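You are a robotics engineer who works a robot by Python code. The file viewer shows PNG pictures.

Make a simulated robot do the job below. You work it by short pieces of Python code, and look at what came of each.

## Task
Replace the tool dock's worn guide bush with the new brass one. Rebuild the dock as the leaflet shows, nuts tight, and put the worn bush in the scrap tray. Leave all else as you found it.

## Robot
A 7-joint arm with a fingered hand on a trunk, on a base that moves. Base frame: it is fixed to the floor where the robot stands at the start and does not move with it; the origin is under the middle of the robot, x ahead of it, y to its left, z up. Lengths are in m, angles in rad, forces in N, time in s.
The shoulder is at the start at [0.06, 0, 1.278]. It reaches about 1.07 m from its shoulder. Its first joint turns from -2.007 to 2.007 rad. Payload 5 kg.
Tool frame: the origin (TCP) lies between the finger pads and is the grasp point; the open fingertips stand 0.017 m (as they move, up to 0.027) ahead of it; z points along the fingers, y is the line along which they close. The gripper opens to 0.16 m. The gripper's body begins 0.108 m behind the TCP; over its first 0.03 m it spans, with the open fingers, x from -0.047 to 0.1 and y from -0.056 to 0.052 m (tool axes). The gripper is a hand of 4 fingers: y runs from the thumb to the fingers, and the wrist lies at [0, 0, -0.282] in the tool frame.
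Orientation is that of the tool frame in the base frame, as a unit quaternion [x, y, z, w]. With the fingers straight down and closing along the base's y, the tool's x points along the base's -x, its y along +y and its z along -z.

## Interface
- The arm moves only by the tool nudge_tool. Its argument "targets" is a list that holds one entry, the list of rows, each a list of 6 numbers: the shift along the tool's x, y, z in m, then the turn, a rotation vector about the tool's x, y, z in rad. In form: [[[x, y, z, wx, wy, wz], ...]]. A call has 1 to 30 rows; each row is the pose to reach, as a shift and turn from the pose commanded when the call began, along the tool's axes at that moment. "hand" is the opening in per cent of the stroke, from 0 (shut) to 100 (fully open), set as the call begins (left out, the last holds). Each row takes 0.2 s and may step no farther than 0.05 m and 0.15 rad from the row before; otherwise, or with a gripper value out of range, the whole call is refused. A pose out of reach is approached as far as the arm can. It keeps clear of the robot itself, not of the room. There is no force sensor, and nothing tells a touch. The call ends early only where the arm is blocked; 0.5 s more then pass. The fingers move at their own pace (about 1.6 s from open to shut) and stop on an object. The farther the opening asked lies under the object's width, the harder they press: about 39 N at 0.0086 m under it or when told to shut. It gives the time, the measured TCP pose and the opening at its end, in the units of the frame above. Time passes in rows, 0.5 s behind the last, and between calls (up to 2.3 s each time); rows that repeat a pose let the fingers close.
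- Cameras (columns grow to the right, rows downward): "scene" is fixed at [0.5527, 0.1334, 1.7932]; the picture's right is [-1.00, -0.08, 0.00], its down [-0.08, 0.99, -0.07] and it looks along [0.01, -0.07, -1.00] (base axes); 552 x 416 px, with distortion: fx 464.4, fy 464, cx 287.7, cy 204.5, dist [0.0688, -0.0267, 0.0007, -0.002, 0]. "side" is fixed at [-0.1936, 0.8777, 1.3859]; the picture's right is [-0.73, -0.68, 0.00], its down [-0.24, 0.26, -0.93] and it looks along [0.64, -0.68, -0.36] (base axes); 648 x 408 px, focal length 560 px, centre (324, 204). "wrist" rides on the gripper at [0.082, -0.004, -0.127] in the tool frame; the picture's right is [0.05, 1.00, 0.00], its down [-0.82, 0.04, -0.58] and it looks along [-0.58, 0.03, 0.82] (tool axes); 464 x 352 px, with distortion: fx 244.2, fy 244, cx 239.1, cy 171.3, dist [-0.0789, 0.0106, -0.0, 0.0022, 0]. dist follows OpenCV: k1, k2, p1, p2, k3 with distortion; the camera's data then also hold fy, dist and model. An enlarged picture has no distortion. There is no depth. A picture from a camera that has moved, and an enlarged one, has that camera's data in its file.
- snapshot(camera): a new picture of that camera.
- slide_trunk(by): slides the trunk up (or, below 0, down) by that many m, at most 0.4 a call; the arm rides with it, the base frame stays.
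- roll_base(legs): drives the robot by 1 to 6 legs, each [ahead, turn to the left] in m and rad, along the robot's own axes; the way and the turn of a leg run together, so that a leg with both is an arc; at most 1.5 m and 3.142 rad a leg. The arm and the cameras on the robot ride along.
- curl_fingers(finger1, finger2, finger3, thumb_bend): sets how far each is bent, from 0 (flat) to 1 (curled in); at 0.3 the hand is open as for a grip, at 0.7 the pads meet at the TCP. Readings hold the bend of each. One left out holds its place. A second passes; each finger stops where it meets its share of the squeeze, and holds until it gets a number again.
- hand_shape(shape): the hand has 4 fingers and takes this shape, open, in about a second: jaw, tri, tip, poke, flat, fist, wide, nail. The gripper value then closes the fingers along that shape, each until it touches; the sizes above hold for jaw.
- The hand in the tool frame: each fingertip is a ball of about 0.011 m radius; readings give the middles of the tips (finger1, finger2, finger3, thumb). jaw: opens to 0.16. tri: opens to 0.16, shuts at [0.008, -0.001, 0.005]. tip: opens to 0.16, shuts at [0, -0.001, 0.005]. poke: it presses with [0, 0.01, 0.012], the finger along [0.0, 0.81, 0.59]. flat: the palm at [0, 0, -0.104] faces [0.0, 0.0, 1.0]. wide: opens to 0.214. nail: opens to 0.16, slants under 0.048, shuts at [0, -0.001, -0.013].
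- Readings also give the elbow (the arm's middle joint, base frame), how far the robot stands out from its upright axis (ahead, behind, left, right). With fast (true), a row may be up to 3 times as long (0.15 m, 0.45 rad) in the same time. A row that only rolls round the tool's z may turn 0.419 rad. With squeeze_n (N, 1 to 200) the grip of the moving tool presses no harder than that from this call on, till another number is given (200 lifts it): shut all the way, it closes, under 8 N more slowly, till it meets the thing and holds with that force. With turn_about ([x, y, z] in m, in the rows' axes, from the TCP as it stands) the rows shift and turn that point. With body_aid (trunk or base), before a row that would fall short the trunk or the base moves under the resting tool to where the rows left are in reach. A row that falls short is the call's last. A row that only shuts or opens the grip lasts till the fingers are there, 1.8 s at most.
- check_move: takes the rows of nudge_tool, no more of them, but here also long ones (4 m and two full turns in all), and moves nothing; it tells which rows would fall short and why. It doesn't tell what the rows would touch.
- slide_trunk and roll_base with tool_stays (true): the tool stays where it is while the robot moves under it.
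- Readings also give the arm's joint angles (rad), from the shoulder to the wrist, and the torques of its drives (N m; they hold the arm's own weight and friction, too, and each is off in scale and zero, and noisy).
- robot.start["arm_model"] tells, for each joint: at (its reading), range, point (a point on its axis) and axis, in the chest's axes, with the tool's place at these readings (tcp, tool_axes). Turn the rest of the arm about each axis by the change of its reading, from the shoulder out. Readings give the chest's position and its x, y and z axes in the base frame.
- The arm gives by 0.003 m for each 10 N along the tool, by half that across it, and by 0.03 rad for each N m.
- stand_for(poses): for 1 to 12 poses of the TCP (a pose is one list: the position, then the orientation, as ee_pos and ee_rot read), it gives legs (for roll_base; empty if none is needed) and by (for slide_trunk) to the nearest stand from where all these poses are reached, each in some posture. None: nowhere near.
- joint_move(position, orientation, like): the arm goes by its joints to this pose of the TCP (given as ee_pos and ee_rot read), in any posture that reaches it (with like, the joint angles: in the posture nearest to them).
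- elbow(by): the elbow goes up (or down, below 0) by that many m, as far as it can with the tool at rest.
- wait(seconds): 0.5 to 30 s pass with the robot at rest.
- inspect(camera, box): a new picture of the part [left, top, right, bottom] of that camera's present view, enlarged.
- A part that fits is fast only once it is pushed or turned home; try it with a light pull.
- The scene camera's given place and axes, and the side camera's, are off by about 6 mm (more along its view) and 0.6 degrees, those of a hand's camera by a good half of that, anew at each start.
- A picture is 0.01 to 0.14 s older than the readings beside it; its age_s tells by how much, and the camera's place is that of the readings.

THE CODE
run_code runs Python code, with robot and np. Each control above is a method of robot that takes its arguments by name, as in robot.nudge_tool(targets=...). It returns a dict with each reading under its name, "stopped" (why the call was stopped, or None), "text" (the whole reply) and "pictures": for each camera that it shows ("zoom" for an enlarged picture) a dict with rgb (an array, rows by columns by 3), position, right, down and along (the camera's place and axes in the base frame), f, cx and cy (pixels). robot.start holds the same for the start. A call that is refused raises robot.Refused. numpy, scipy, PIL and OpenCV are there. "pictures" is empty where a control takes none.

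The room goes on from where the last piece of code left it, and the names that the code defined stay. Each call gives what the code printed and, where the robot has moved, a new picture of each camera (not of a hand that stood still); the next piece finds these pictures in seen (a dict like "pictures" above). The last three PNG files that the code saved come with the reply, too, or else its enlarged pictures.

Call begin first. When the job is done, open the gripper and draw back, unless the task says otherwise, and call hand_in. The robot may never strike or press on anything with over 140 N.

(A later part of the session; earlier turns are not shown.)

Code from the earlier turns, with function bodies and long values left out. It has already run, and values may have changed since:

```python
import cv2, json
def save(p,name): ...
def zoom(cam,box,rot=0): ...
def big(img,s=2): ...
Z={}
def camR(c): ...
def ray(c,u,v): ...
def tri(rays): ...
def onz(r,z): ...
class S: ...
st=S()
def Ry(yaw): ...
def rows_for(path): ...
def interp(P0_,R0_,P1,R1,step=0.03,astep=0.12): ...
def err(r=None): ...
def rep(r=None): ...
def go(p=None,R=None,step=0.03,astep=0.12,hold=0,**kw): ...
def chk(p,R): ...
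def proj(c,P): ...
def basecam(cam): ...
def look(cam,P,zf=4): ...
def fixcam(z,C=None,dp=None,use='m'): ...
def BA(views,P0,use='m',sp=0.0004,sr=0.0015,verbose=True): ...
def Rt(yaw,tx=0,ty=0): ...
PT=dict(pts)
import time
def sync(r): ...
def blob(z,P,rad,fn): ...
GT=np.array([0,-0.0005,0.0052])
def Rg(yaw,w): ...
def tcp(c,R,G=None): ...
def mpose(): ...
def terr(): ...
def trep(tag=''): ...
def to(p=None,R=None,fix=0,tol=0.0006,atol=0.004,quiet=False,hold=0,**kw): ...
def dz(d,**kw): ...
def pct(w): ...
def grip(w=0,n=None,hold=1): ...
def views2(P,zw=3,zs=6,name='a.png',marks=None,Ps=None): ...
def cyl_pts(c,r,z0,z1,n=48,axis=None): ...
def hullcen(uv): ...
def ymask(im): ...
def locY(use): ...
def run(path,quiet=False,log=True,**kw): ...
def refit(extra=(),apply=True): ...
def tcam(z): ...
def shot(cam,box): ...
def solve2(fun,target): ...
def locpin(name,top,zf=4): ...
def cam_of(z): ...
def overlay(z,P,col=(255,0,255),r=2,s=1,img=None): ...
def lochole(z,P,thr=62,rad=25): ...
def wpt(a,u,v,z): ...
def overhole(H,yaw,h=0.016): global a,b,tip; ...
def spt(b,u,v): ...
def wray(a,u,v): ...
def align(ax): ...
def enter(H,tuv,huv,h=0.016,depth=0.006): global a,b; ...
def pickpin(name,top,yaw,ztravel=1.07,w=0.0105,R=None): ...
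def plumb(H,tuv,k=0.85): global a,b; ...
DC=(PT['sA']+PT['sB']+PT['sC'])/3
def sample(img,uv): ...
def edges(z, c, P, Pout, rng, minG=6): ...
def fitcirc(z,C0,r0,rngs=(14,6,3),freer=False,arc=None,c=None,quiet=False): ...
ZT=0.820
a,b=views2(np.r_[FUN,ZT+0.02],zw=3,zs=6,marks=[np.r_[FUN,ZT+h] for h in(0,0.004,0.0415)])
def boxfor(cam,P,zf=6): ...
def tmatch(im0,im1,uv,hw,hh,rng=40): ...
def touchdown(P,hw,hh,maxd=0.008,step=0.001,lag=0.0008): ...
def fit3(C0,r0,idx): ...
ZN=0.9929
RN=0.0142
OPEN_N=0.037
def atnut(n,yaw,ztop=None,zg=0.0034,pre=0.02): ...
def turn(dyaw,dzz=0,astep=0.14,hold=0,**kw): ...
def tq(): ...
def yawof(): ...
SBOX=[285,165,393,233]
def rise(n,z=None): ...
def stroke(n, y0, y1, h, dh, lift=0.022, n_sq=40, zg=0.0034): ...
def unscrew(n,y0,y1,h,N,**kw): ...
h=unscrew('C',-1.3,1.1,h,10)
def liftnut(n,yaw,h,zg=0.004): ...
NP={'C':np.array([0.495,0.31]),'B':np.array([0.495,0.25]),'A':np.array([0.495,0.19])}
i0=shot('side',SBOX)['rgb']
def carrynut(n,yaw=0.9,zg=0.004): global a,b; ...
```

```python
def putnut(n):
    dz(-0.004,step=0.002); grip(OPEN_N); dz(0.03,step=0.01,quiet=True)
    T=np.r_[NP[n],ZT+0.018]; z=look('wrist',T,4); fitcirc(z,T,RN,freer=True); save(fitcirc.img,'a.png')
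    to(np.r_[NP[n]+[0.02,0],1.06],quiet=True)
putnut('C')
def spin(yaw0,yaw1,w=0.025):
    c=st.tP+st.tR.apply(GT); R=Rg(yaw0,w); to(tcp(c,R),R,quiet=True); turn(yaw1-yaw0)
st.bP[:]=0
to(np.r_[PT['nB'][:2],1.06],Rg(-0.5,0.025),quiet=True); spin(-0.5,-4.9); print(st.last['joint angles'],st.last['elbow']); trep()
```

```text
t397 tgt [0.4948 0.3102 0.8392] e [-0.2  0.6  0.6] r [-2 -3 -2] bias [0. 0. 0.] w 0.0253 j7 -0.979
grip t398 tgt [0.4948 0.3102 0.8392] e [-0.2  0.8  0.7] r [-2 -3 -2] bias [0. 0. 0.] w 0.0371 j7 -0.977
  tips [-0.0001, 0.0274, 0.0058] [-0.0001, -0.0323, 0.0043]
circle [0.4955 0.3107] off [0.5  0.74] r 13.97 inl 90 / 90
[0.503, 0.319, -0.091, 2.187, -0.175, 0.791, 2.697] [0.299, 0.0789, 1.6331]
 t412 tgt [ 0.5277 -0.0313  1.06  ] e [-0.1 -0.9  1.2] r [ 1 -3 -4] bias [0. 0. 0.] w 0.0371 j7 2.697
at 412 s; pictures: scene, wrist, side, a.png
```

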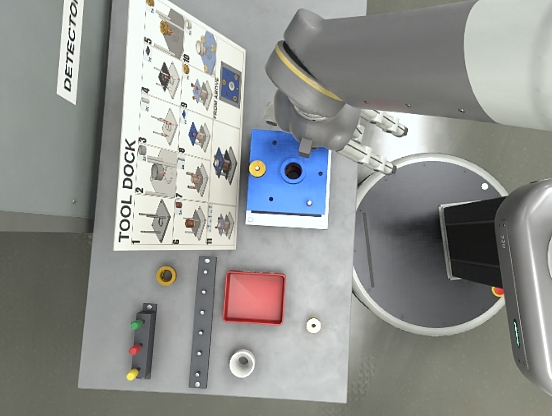

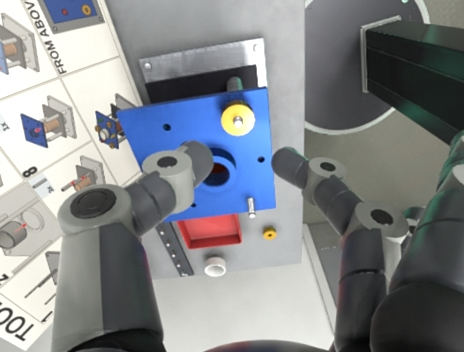

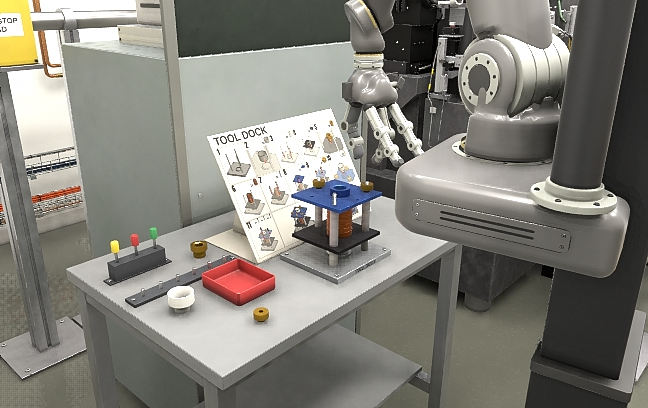

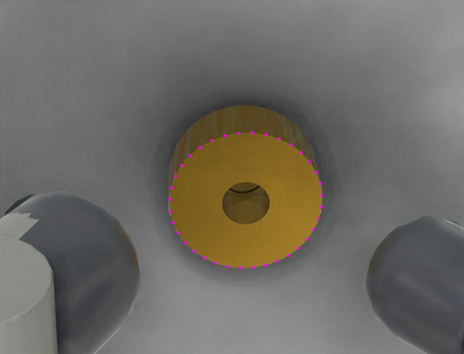

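```python
im=atnut('B',-4.9); save(im,'b.png'); dz(0.022,quiet=True); print(rise('B'))
h=unscrew('B',-4.9,-1.9,0.0,3); save(rise.z,'a.png')
```

```text
circle [ 0.529  -0.0326] off [ 0.91 -1.43] r 13.90 inl 90 / 90
circle [ 0.5276 -0.0302] off [-0.53  0.96] r 14.20 inl 59 / 90
(np.float64(-0.003569374764035492), np.float32(0.9151703), array([-0.0397,  0.0079]))
w 0.0154 0.0155 e [ 0.8 -0.3 -0.4] rz -3 tq -0.04 rise 0.59 q 0.91 real 40 s
w 0.0209 0.0198 e [ 0.3 -0.2 -1.4] rz 6 tq -0.03 rise 1.14 q 0.91 real 38 s
w 0.0214 0.0217 e [-0.4 -0.1 -1.9] rz 1 tq 0.08 rise 1.80 q 0.90 real 28 s
at 459 s; pictures: scene, wrist, side, b.png, a.png
```

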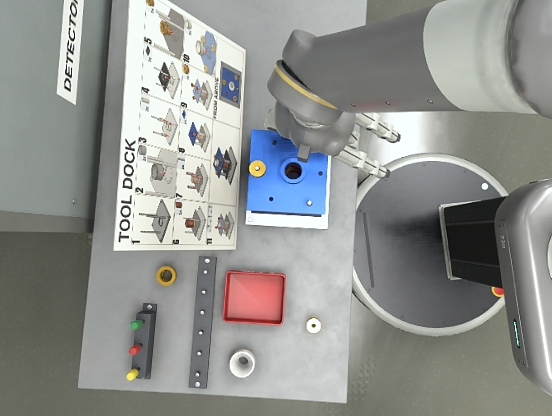

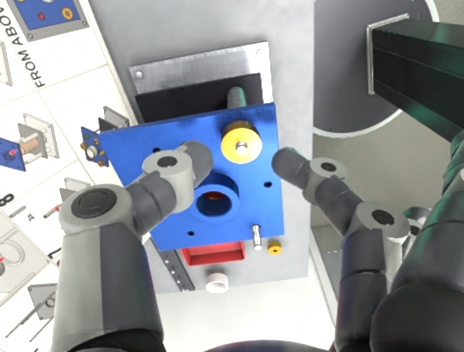

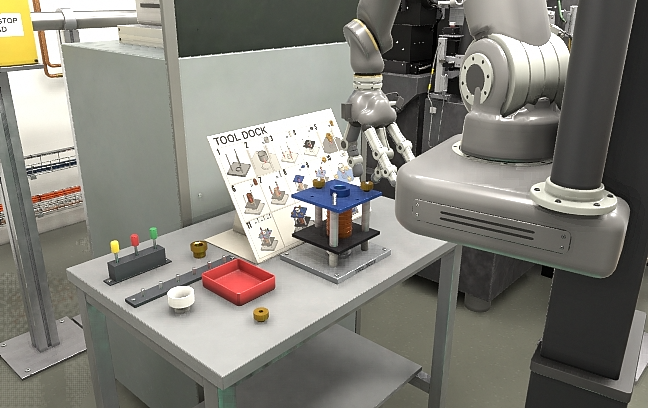

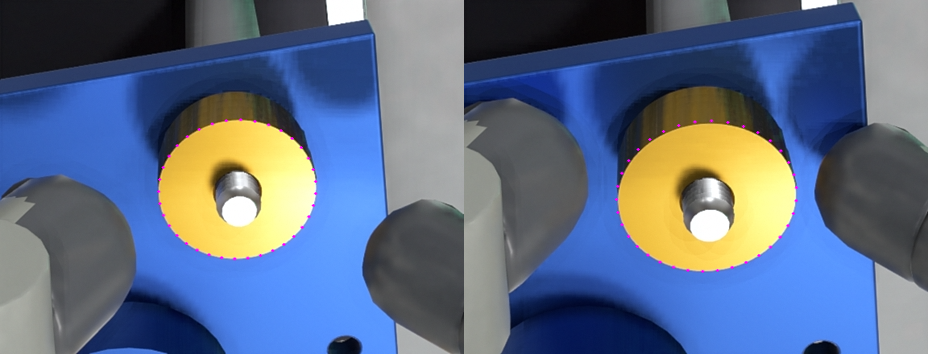

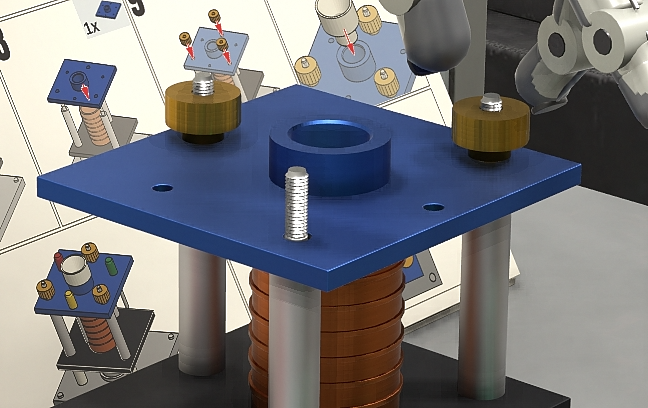

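```python
RN=0.0140
h=unscrew('B',-4.9,-1.9,h,7); save(rise.z,'a.png')
```

```text
w 0.0227 0.0227 e [ 1.2  0.2 -1.3] rz 5 tq -0.05 rise 2.30 q 0.90 real 28 s
w 0.0241 0.0236 e [ 0.6 -0.3 -0. ] rz 4 tq -0.02 rise 2.96 q 0.89 real 26 s
w 0.0228 0.0227 e [-1.1 -0.6 -1.4] rz 1 tq 0.01 rise 3.50 q 0.89 real 24 s
w 0.0245 0.0244 e [-0.4 -2.  -0.8] rz -3 tq -0.04 rise 4.12 q 0.88 real 22 s
w 0.0233 0.0229 e [ 0.1 -1.1 -0.7] rz -1 tq 0.06 rise 4.54 q 0.88 real 23 s
w 0.0213 0.0213 e [ 0.4 -0.2  0.1] rz 5 tq -0.07 rise 4.81 q 0.88 real 25 s
w 0.0241 0.0237 e [ 0.   0.2 -0.8] rz 5 tq -0.02 rise 4.84 q 0.88 real 21 s
stalled
at 561 s; pictures: scene, wrist, side, a.png
```

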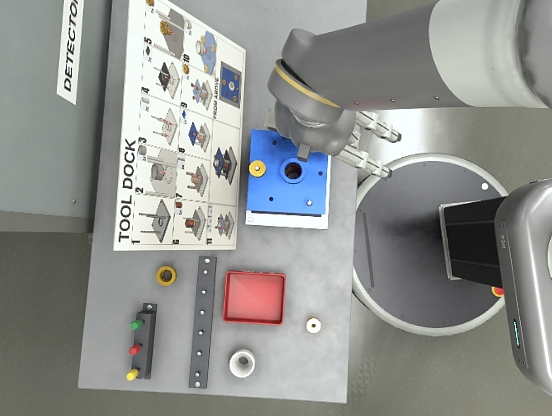

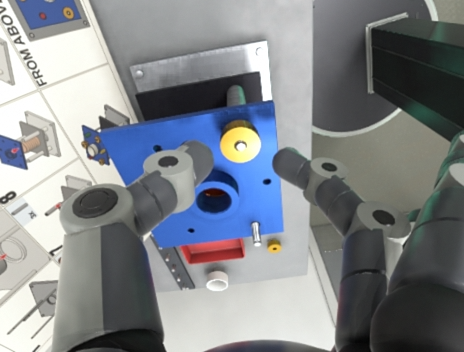

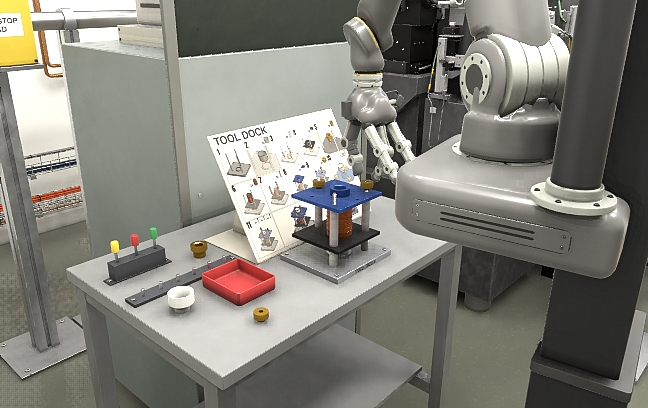

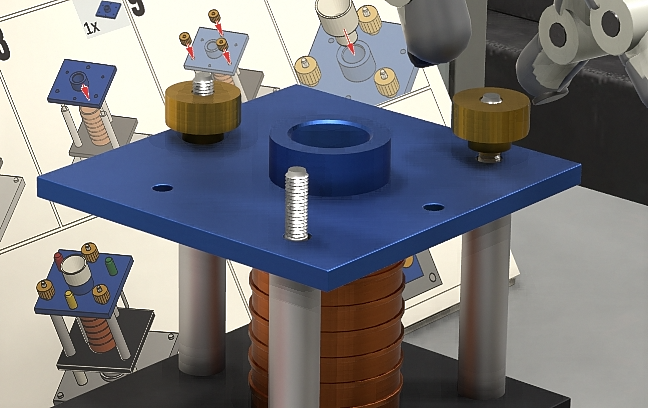

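```python
turn(2.9); liftnut('B',-2.0,0.0048)
```

```text
circle [ 0.5276 -0.033 ] off [-0.52 -1.83] r 14.07 inl 90 / 90
circle [ 0.5281 -0.0301] off [-0.04  1.02] r 14.00 inl 90 / 90
grip t570 tgt [ 0.5284 -0.0313  0.9989] e [0.  1.1 0.2] r [ 5 -3  2] bias [-0.2 -1.3  0. ] w 0.0241 j7 0.464
  tips [0.0006, 0.0223, 0.0062] [-0.0005, -0.0238, 0.004]
 t571 tgt [ 0.5284 -0.0313  1.0019] e [ 0.6  0.7 -0.5] r [ 5 -3  2] bias [-0.2 -1.3  0. ] w 0.0242 j7 0.456
rise 12.068962207749465 15.827603840078302 [0.0006, 0.0223, 0.0062] [-0.0005, -0.0238, 0.004]
at 571 s; pictures: scene, wrist, side, a.png
```

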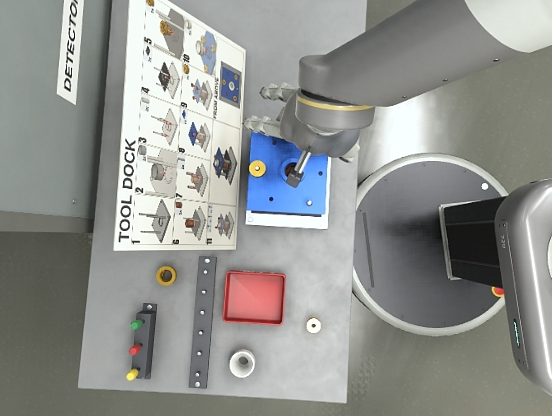

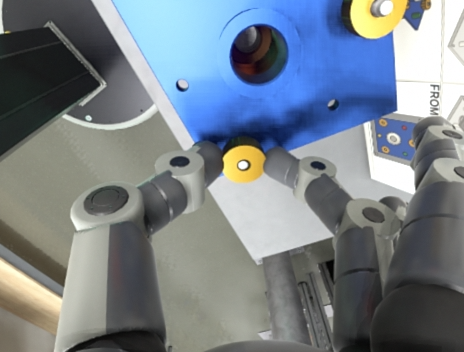

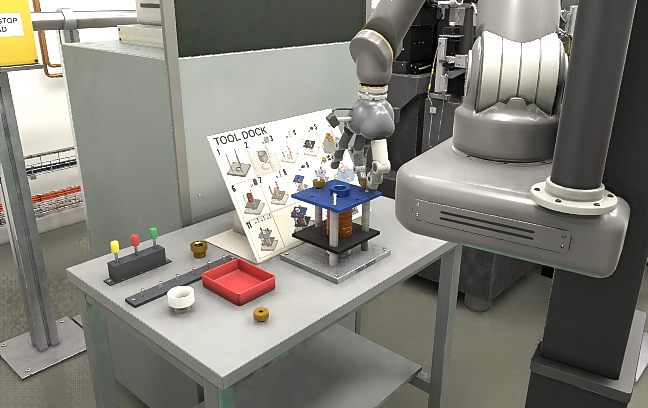

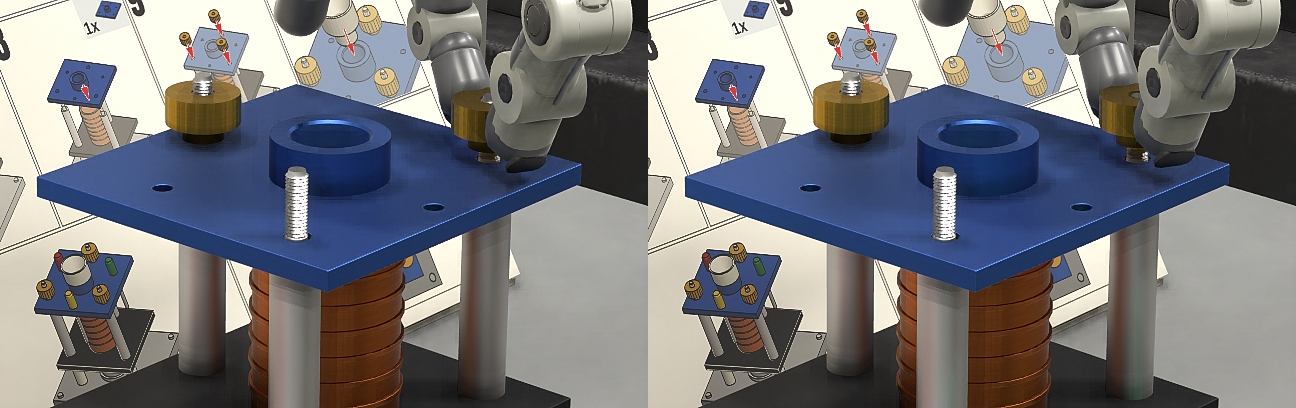

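```python
dz(0.025,step=0.004); dz(0.035,quiet=True); turn(1.5); carrynut('B'); print(st.last['joint angles'])
```

```text
t573 tgt [ 0.5284 -0.0313  1.0269] e [-0.9 -0.7 -0.8] r [ 5 -3  2] bias [-0.2 -1.3  0. ] w 0.0228 j7 0.37
 t582 tgt [0.4948 0.2502 0.8432] e [ 0.3  0.9 -0.3] r [ 2 -1 -2] bias [0. 0. 0.] w 0.0229 j7 -1.059
[0.606, 1.052, 0.738, 2.265, -1.742, 0.689, -1.059]
at 582 s; pictures: scene, wrist, side, a.png
```

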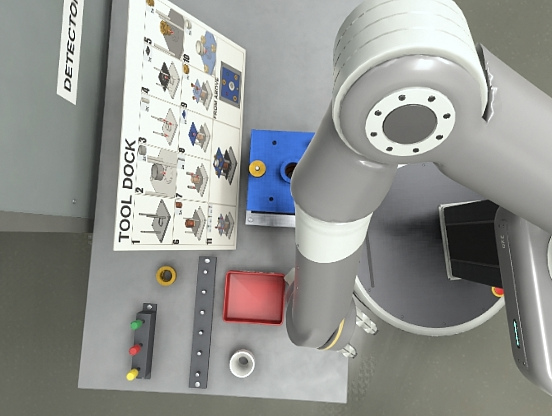

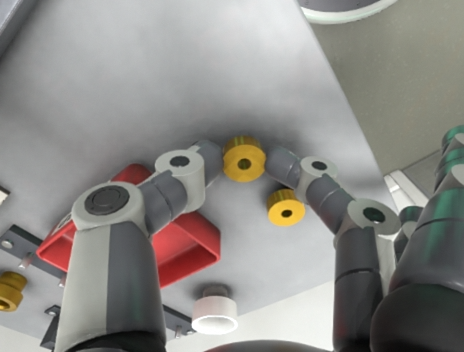

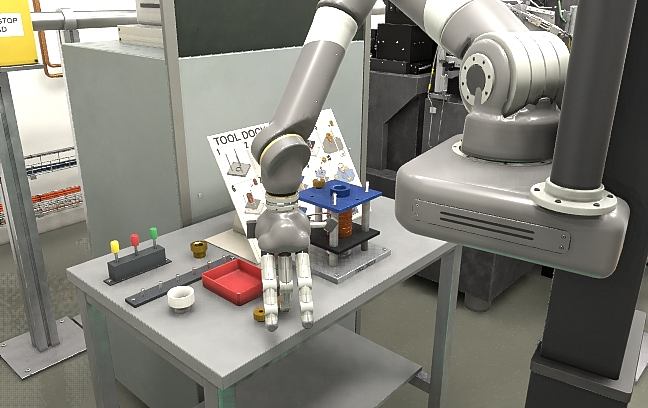

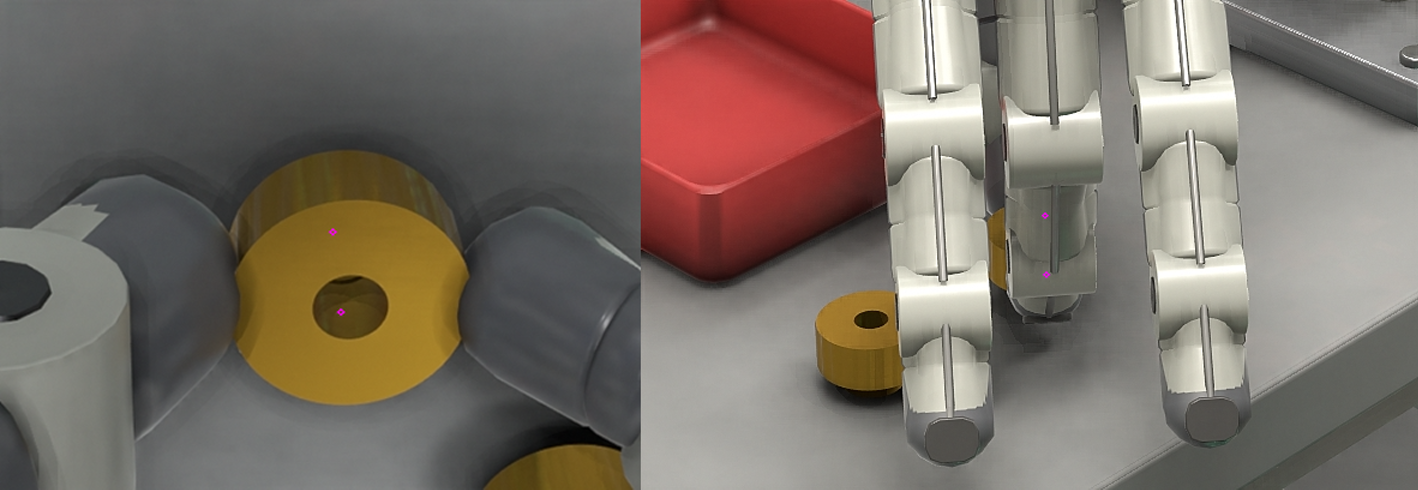

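```python
putnut('B'); st.bP[:]=0
to(np.r_[PT['nA'][:2],1.07],Rg(0,0.025),quiet=True); spin(0,-3.4); print(st.last['joint angles'],st.last['elbow'])
im=atnut('A',-3.4); save(im,'b.png'); dz(0.022,quiet=True); print(rise('A'))
h=unscrew('A',-3.4,0.25,0.0,2); save(rise.z,'c.png')
```

```text
t583 tgt [0.4948 0.2502 0.8392] e [0.5 2.  1.8] r [ 2 -1 -2] bias [0. 0. 0.] w 0.0229 j7 -1.054
grip t584 tgt [0.4948 0.2502 0.8392] e [0.1 2.3 1.8] r [-1 -5  0] bias [0. 0. 0.] w 0.0374 j7 -1.047
  tips [0.0001, 0.0291, 0.0067] [-0.0003, -0.0337, 0.0043]
circle [0.4942 0.2511] off [-0.79  1.14] r 13.97 inl 90 / 90
[0.744, 0.445, 0.428, 1.995, -0.56, 0.897, 1.66] [0.3258, 0.0418, 1.6116]
circle [0.6192 0.024 ] off [-0.87 -0.14] r 14.07 inl 90 / 90
circle [0.6209 0.0235] off [ 0.87 -0.63] r 14.00 inl 86 / 90
(np.float64(0.1369700741085677), np.float32(0.7862829), array([ 0.3438, -0.3497]))
w 0.0204 0.0204 e [ 1.1  0.6 -0.2] rz 5 tq -0.15 rise -22.25 q 1.00 real 37 s
odd measurement
at 615 s; pictures: scene, wrist, side, a.png, b.png, c.png
```

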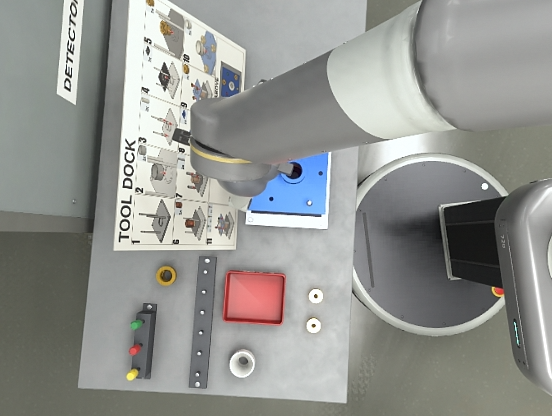

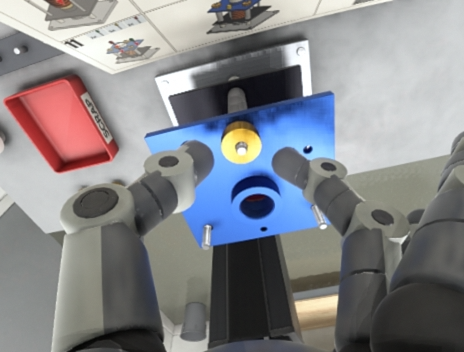

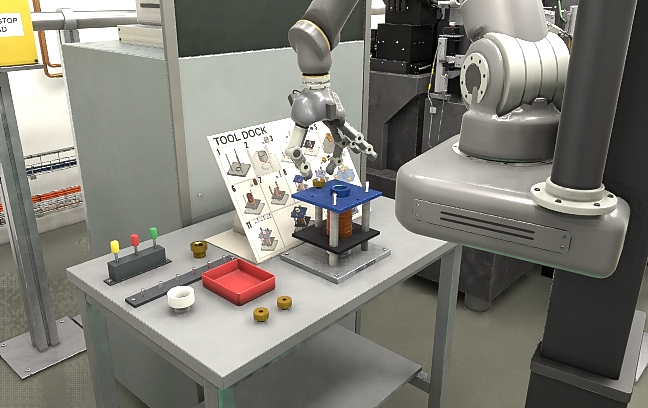

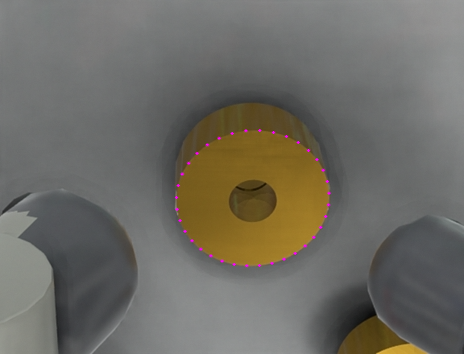

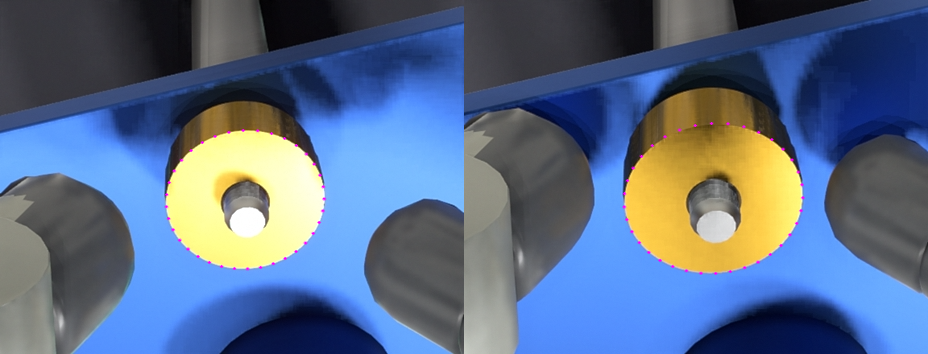

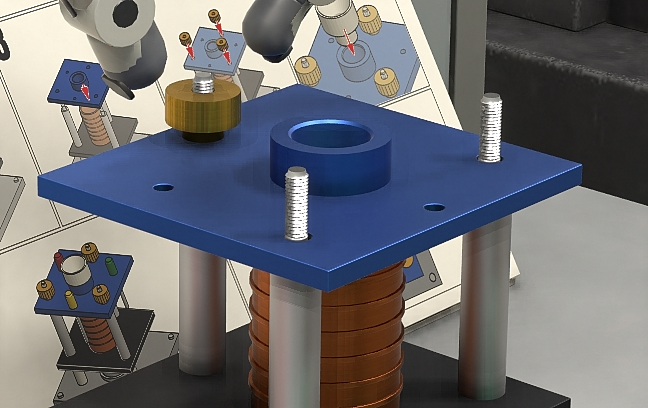

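```python
NUV={'A':((216,113),30,28),'B':((491,135),46,30),'C':((297,214),46,30)}
def rise(n,z=None):
    z=z or shot('side',SBOX); c=fixcam(Z['side0']); P=PT['n'+n]; g=proj(c,P+[0,0,0.001])[0]-proj(c,P)[0]
    ym=lambda im:np.clip((im[...,0].astype(np.float32)-im[...,2])/(im.sum(2)+30.)*4,0,1).astype(np.float32)
    uv,hw,hh=NUV[n]; s,q=tmatch(ym(Z['side0']['rgb']),ym(z['rgb']),uv,hw,hh,rng=24); rise.z=z
    return s@g/(g@g),q,s
print(rise('A')); h=rise('A')[0]/1000
h=unscrew('A',-3.4,0.25,h,8); save(rise.z,'c.png')
```

```text
(np.float64(0.7619109075930931), np.float32(0.9798572), array([ 0.2244, -1.9502]))
w 0.0231 0.0230 e [ 0.7 -0.1 -1.4] rz -1 tq -0.05 rise 1.45 q 0.98 real 31 s
w 0.0244 0.0236 e [ 1.1 -0.4 -1.1] rz 3 tq 0.00 rise 2.16 q 0.98 real 29 s
w 0.0200 0.0200 e [ 1.1 -1.1 -0.6] rz -1 tq 0.10 rise 2.84 q 0.97 real 23 s
w 0.0232 0.0224 e [ 0.7 -0.3 -1. ] rz 7 tq 0.09 rise 3.58 q 0.98 real 22 s
w 0.0233 0.0231 e [ 0.4  0.2 -0.2] rz 1 tq 0.01 rise 4.29 q 0.98 real 22 s
w 0.0228 0.0233 e [-0.6 -0.2  1.2] rz 3 tq 0.04 rise 4.94 q 0.96 real 19 s
w 0.0232 0.0231 e [-0.2 -0.8 -0.2] rz -3 tq 0.02 rise 4.82 q 0.96 real 16 s
stalled
at 735 s; pictures: scene, wrist, side, c.png
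```

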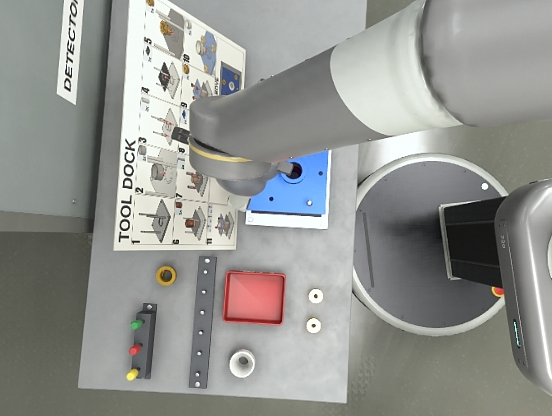

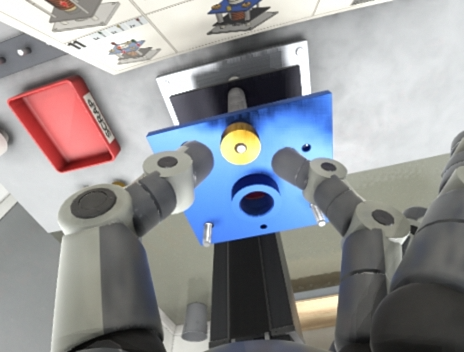

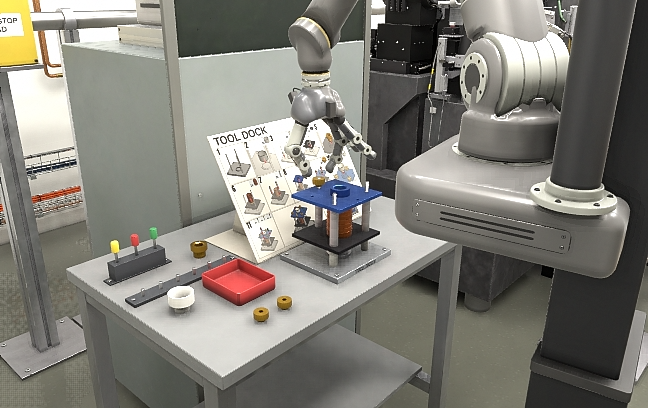

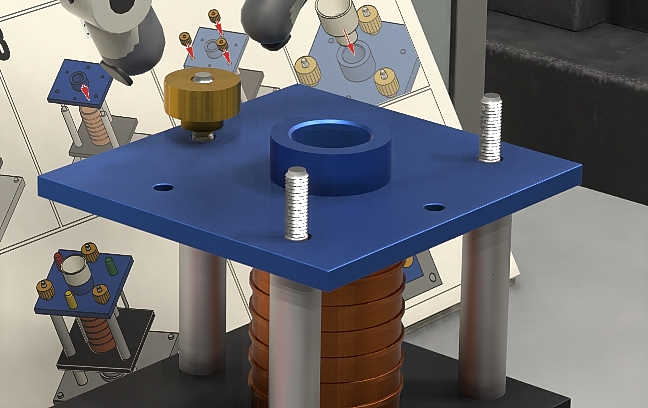

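```python
NP['A']=np.array([0.495,0.37])
turn(3.0); liftnut('A',-0.4,0.0048)
```

```text
circle [0.6199 0.0237] off [-0.15 -0.43] r 13.98 inl 89 / 90
circle [0.6206 0.0243] off [0.57 0.19] r 14.00 inl 87 / 90
grip t744 tgt [0.6201 0.0244 0.9989] e [ 1.6  0.3 -0. ] r [ 3 -6 -1] bias [ 0.4 -1.   0. ] w 0.0242 j7 -0.953
  tips [0.0003, 0.0208, 0.0061] [0.0008, -0.0241, 0.0039]
 t745 tgt [0.6201 0.0244 1.0019] e [ 1.8 -0.2 -1.5] r [ 3 -6 -1] bias [ 0.4 -1.   0. ] w 0.0245 j7 -0.958
rise 4.7942961252950065 6.746193576944186 [0.0003, 0.0208, 0.0061] [-0.0003, -0.0248, 0.0038]
at 745 s; pictures: scene, wrist, side, a.png
```

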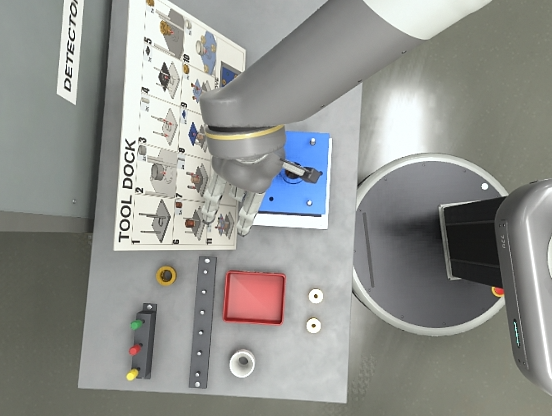

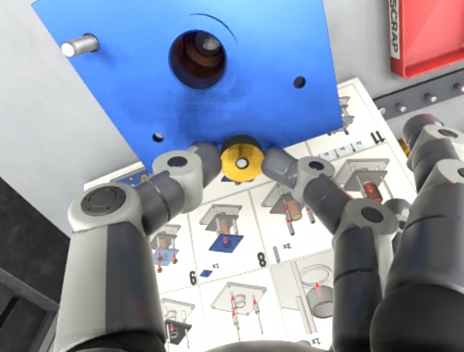

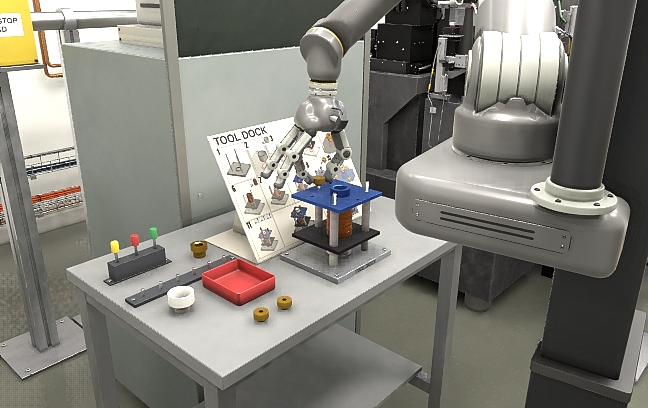

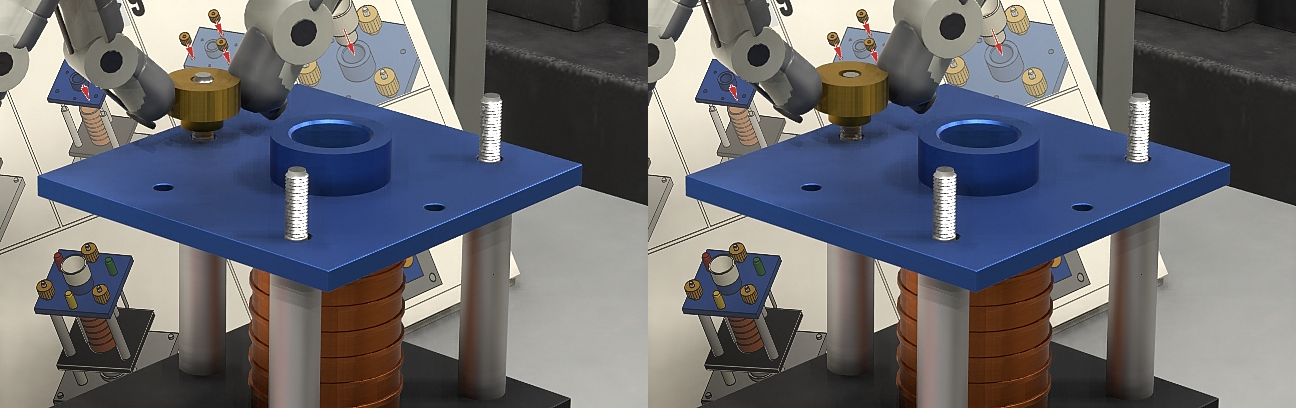

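```python
dz(0.025,step=0.004); dz(0.035,quiet=True); carrynut('A'); print(st.last['joint angles'],st.last['elbow'])
T=np.r_[NP['A'],ZT+0.022]; d=fitcirc(a,T,RN)
assert fitcirc.inl>0.6 and np.abs(d).max()<0.003
putnut('A')
```

```text
t746 tgt [0.6201 0.0244 1.0269] e [ 1.3  1.4 -0.3] r [ 3 -6 -1] bias [ 0.4 -1.   0. ] w 0.0252 j7 -1.005
 t754 tgt [0.4948 0.3702 0.8432] e [ 0.6  1.9 -0. ] r [ 5  3 -1] bias [0. 0. 0.] w 0.0234 j7 -0.97
[0.344, 1.126, 0.798, 2.114, -1.658, 0.777, -0.97] [0.511, 0.1025, 1.4192]
circle [0.4938 0.3684] off [-1.17 -1.6 ] r 14.00 inl 56 / 90
 t754 tgt [0.4948 0.3702 0.8392] e [1.4 2.9 1.6] r [4 0 0] bias [0. 0. 0.] w 0.0234 j7 -0.965
grip t756 tgt [0.4948 0.3702 0.8392] e [-0.4  2.4  0.7] r [ 3 -3  0] bias [0. 0. 0.] w 0.0395 j7 -0.96
  tips [-0.0006, 0.0299, 0.0071] [0.0001, -0.0327, 0.0037]
circle [0.4951 0.3709] off [0.11 0.91] r 14.02 inl 89 / 90
at 759 s; pictures: scene, wrist, side, a.png
```

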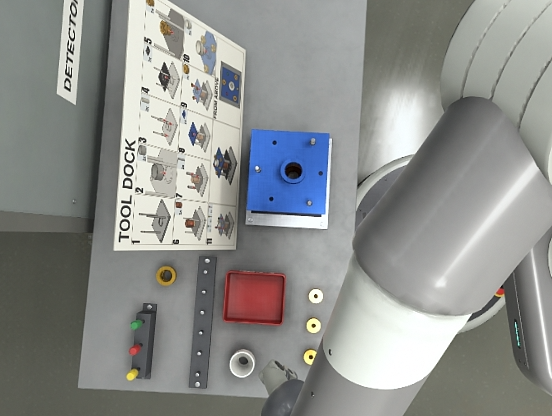

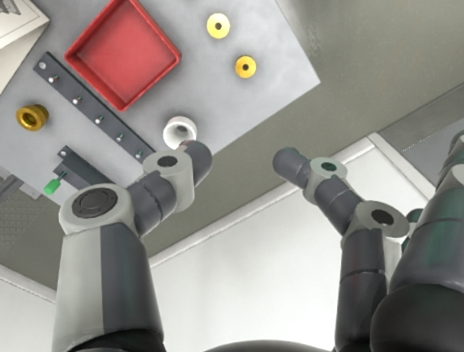

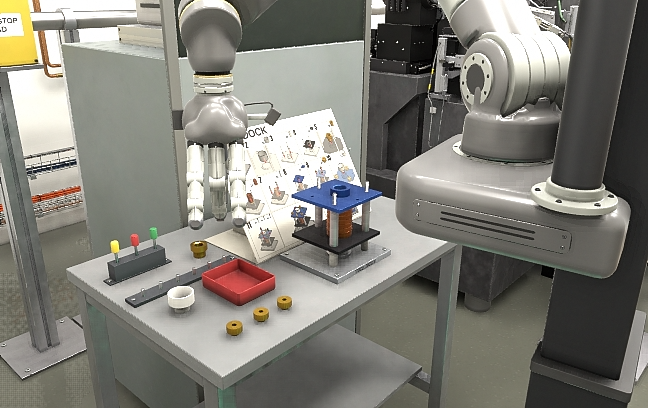

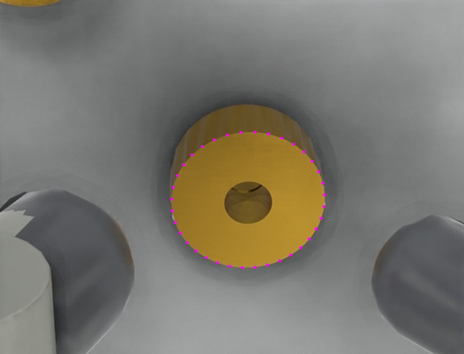

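```python
st.bP[:]=0; DY=0.017; YP=DY-1.5*np.pi
to(np.r_[DC[:2],1.07],Rg(-0.3,0.04),hand=pct(0.05),quiet=True); spin(-0.3,YP,0.04); print(st.last['joint angles'],st.last['elbow'])
BT=np.r_[DC[:2],0.991]; R=Rg(YP,0.04)
to(tcp(BT+[0,0,0.035],R),R)
z=look('wrist',BT,2.2); d=fitcirc(z,BT,0.0217,freer=True); im=fitcirc.img
ZS=1.000
ims=[]
for n in 'ABC':
    T=np.r_[PT['n'+n][:2],ZS]; zz=look('wrist',T,6); fitcirc(zz,T,0.003,rngs=(12,5,3),freer=True); ims.append(fitcirc.img)
save(np.vstack([np.hstack([im,ims[0]]),np.hstack(ims[1:])]),'a.png')
```

```text
[0.742, 0.328, 0.339, 2.155, -0.387, 0.831, 2.806] [0.2913, 0.0572, 1.6314]
 t770 tgt [0.5579 0.0232 1.0312] e [ 1.8  1.2 -0.1] r [ 3 -1  0] bias [0. 0. 0.] w 0.0474 j7 2.868
circle [0.5568 0.023 ] off [-1.5  -0.27] r 22.06 inl 43 / 90
circle [0.6191 0.0242] off [-0.9   0.01] r 2.98 inl 86 / 90
circle [ 0.5277 -0.0314] off [-0.38 -0.21] r 3.30 inl 50 / 90
circle [0.5252 0.0766] off [-1.31 -0.03] r 2.98 inl 90 / 90
at 770 s; pictures: scene, wrist, side, a.png
```

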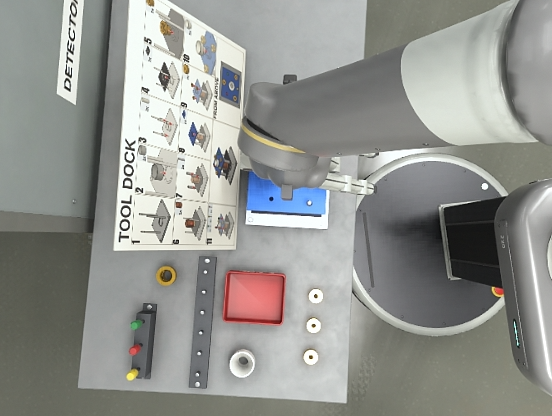

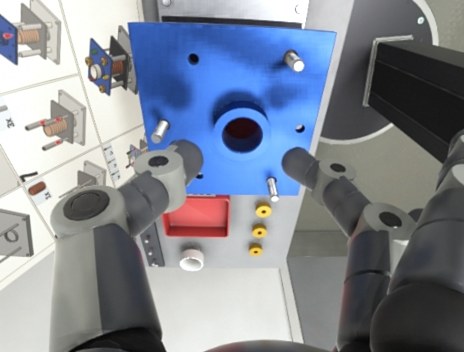

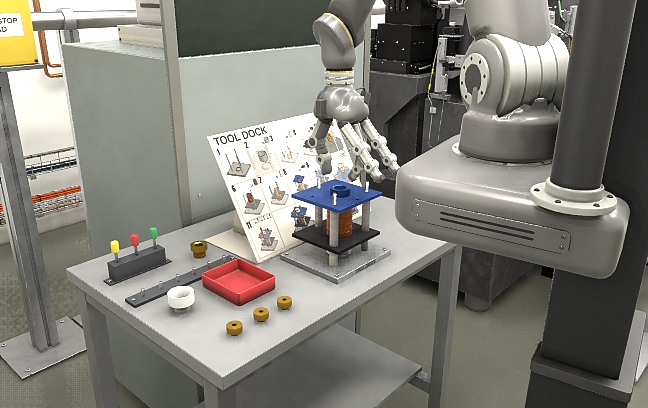

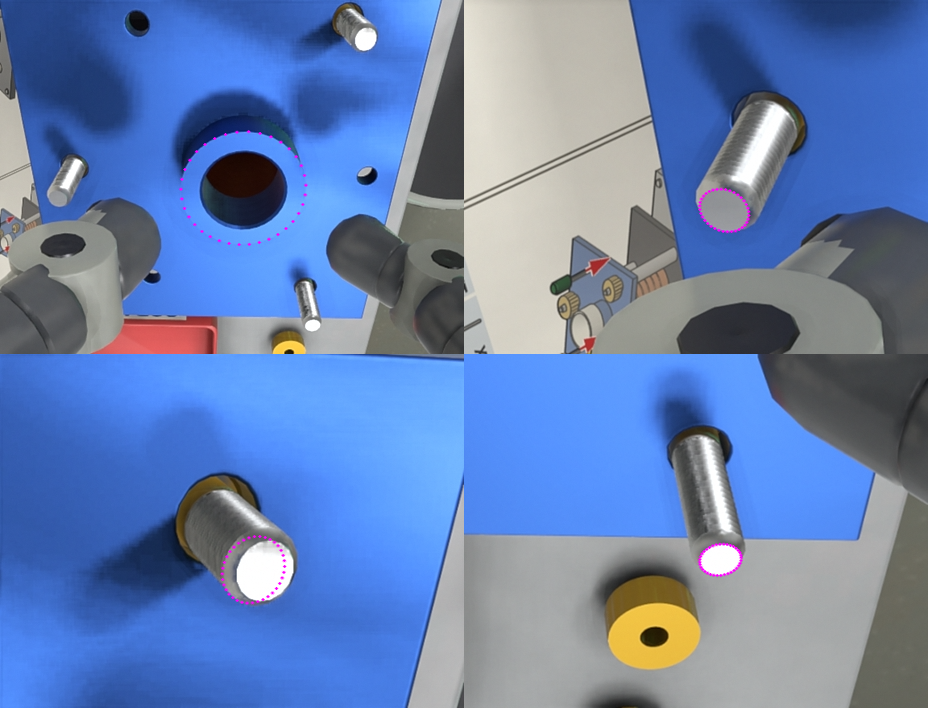

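```python
st.bP[:2]+=[-0.0015,-0.0001]
to(tcp(BT+[0,0,0.012],R),step=0.01,quiet=True); to(tcp(np.r_[DC[:2],0.9875],R),step=0.004)
i0=shot('side',SBOX); w0=look('wrist',BT,2.2)
grip(0,40,hold=2); print(st.last['bend'])
i1=shot('side',SBOX); w1=look('wrist',BT,2.2)
save(np.vstack([np.hstack([i0['rgb'],i1['rgb']]),cv2.resize(np.hstack([w0['rgb'],w1['rgb']]),(1296,494))]),'a.png')
```

```text
t772 tgt [0.5579 0.0232 0.9927] e [1.1 0.9 1. ] r [  3 -12   0] bias [-1.5 -0.1  0. ] w 0.048 j7 2.779
grip t774 tgt [0.5579 0.0232 0.9927] e [0.1 2.1 1.3] r [  3 -12   0] bias [-1.5 -0.1  0. ] w 0.0381 j7 2.78
  tips [-0.0007, 0.0288, 0.006] [0.0006, -0.0313, 0.0029]
[0.1, 0.61, 0.1, 0.6]
at 774 s; pictures: scene, wrist, side, a.png
```

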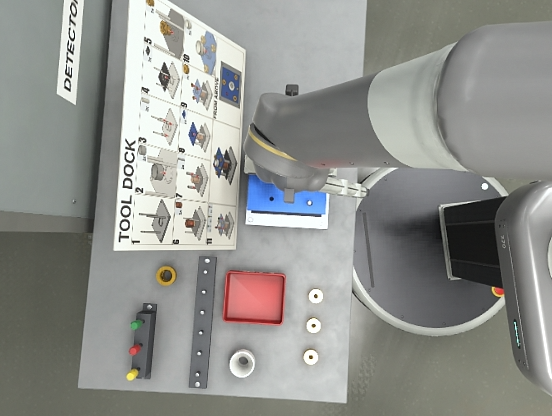

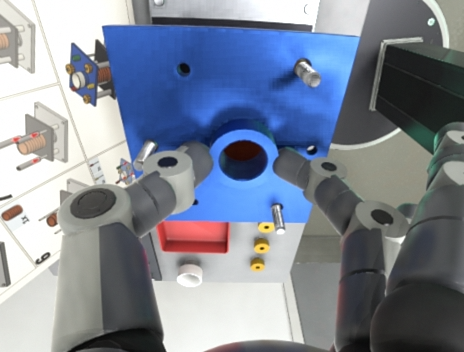

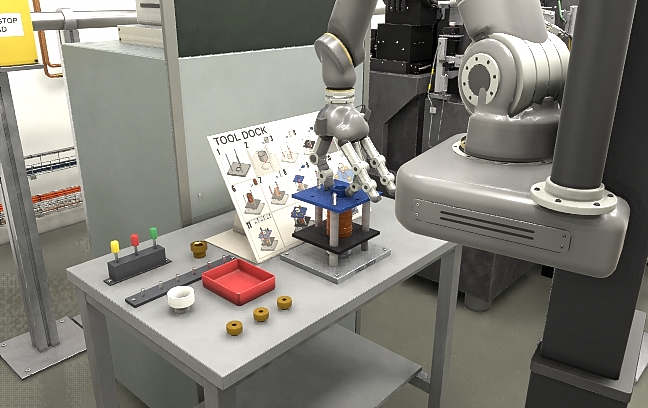

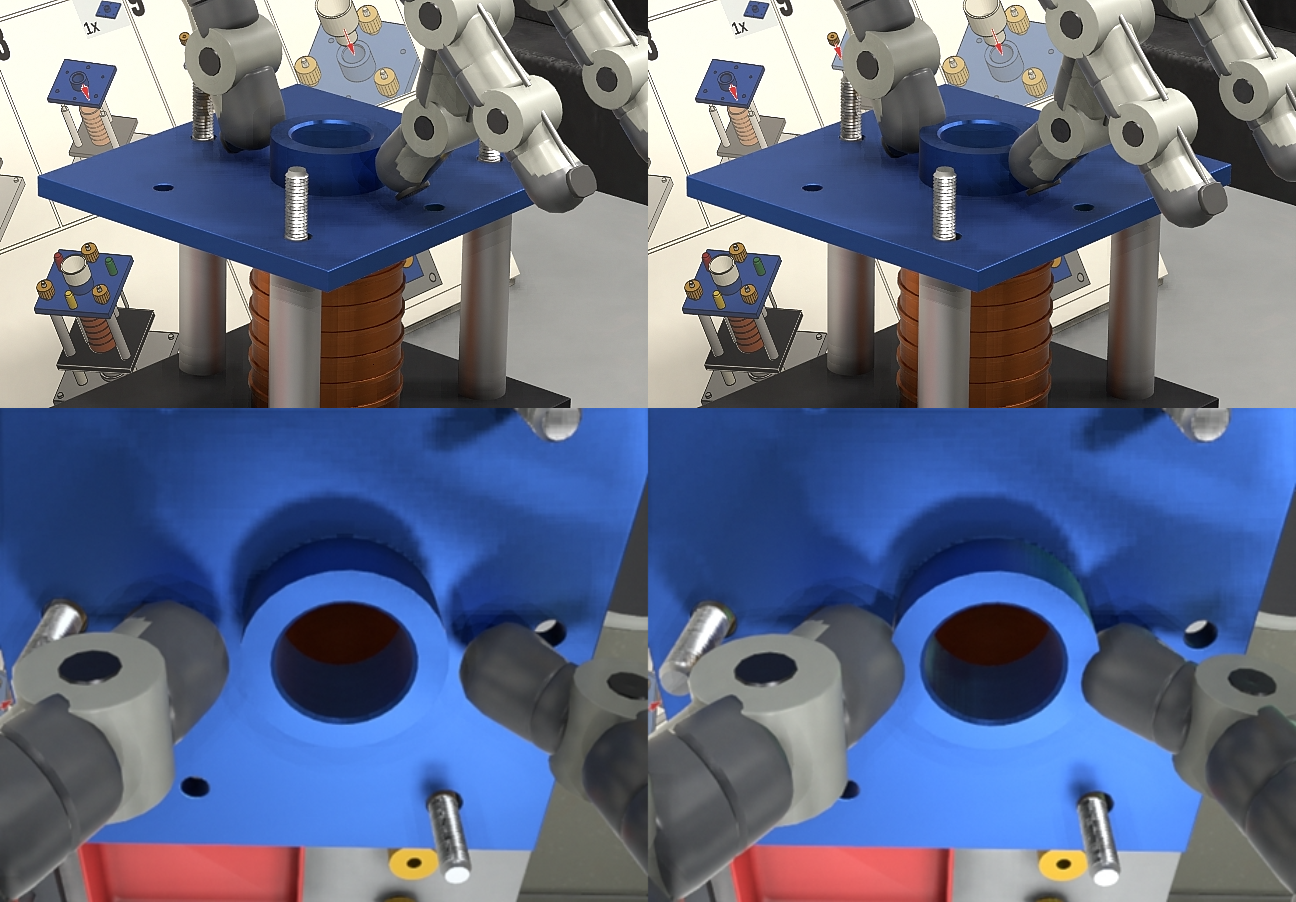

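```python
def corners(z0,z1):
    c=fixcam(z0); out=[]
    for uv in [(48,186),(328,275)]:
        s,q=tmatch(z0['rgb'],z1['rgb'],uv,22,16,rng=36); out.append((np.round(s/2.65,2),round(float(q),2)))
    return out
dz(0.005,step=0.0017); i2=shot('side',SBOX); print(corners(i1,i2))
r=robot.wait(seconds=6); i3=shot('side',SBOX); print(corners(i1,i3),r['width'],r['fingertips'],r['bend'])
save(np.hstack([i2['rgb'],i3['rgb']]),'a.png')
```

```text
t775 tgt [0.5579 0.0232 0.9977] e [-0.5  2.6 -2.3] r [ 5 -2  0] bias [-1.5 -0.1  0. ] w 0.0377 j7 2.745
[(array([ 0.45, -1.16]), 0.96), (array([-0.38, -1.17]), 0.93)]
[(array([ 0.45, -1.16]), 0.96), (array([-0.42, -1.19]), 0.9)] 0.0377 [[0.0298, 0.0948, 0.0048], [0.0004, 0.0277, 0.006], [-0.0294, 0.0954, 0.0038], [0.0006, -0.0313, 0.0029]] [0.27, 0.61, 0.27, 0.6]
at 781 s; pictures: scene, wrist, side, a.png
```

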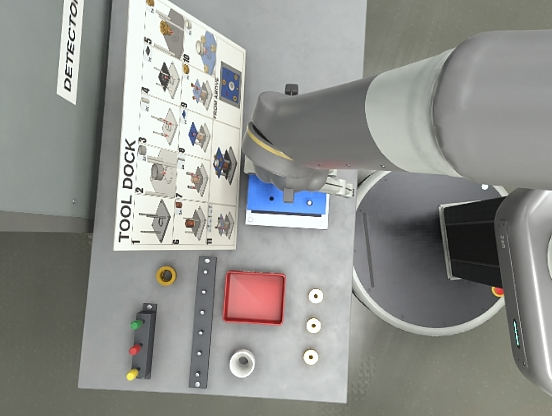

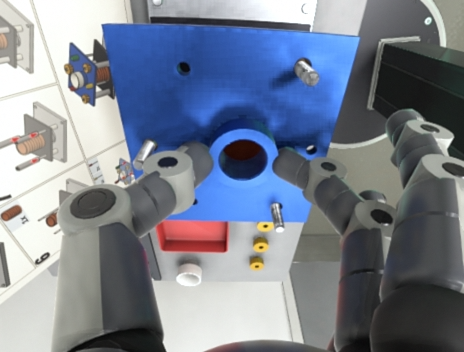

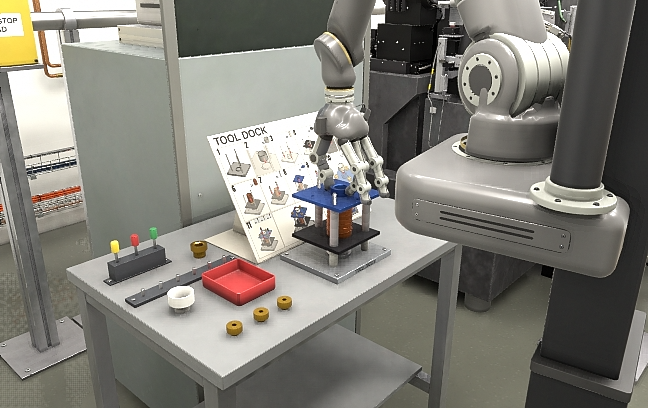

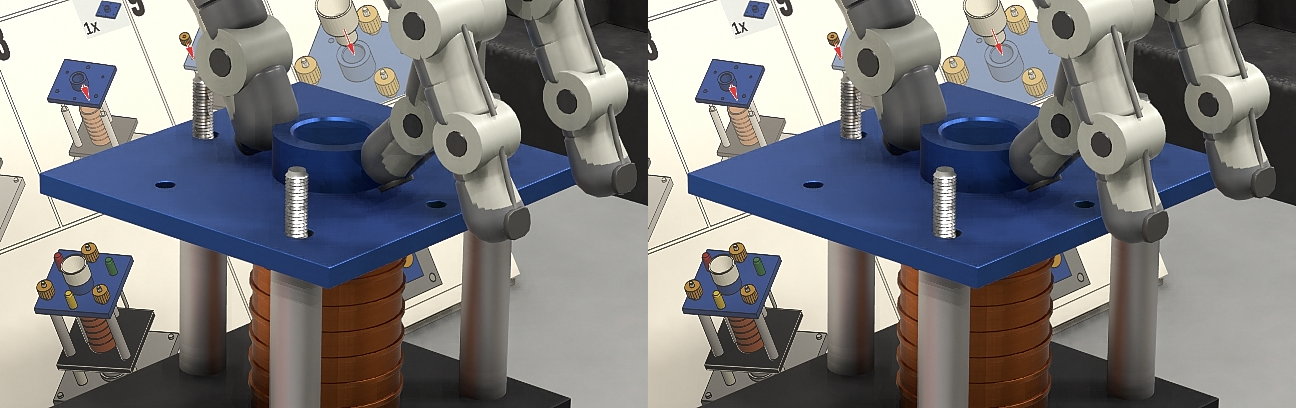

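```python
st.bP[:2]+=[0.0005,-0.0008]
for i in range(4):
    dz(0.008,step=0.003)
    if terr()[0][2]<-0.005: break
w2=look('wrist',BT+[0,0,0.035],1.7); i4=shot('side',[285,150,393,218])
save(np.hstack([cv2.resize(w2['rgb'],(535,408)),i4['rgb']]),'a.png')
```

```text
t782 tgt [0.5579 0.0232 1.0057] e [ 0.3  0.6 -2.1] r [ 6 -3  3] bias [-1.  -0.9  0. ] w 0.0377 j7 2.731
 t783 tgt [0.5579 0.0232 1.0137] e [ 0.7  1.2 -3.2] r [ 5 -2  3] bias [-1.  -0.9  0. ] w 0.0374 j7 2.723
 t784 tgt [0.5579 0.0232 1.0217] e [-0.   0.9 -2.4] r [ 5 -2  0] bias [-1.  -0.9  0. ] w 0.0374 j7 2.714
 t784 tgt [0.5579 0.0232 1.0297] e [-0.2  1.3 -2.5] r [ 5 -2  0] bias [-1.  -0.9  0. ] w 0.0374 j7 2.707
at 784 s; pictures: scene, wrist, side, a.png
```

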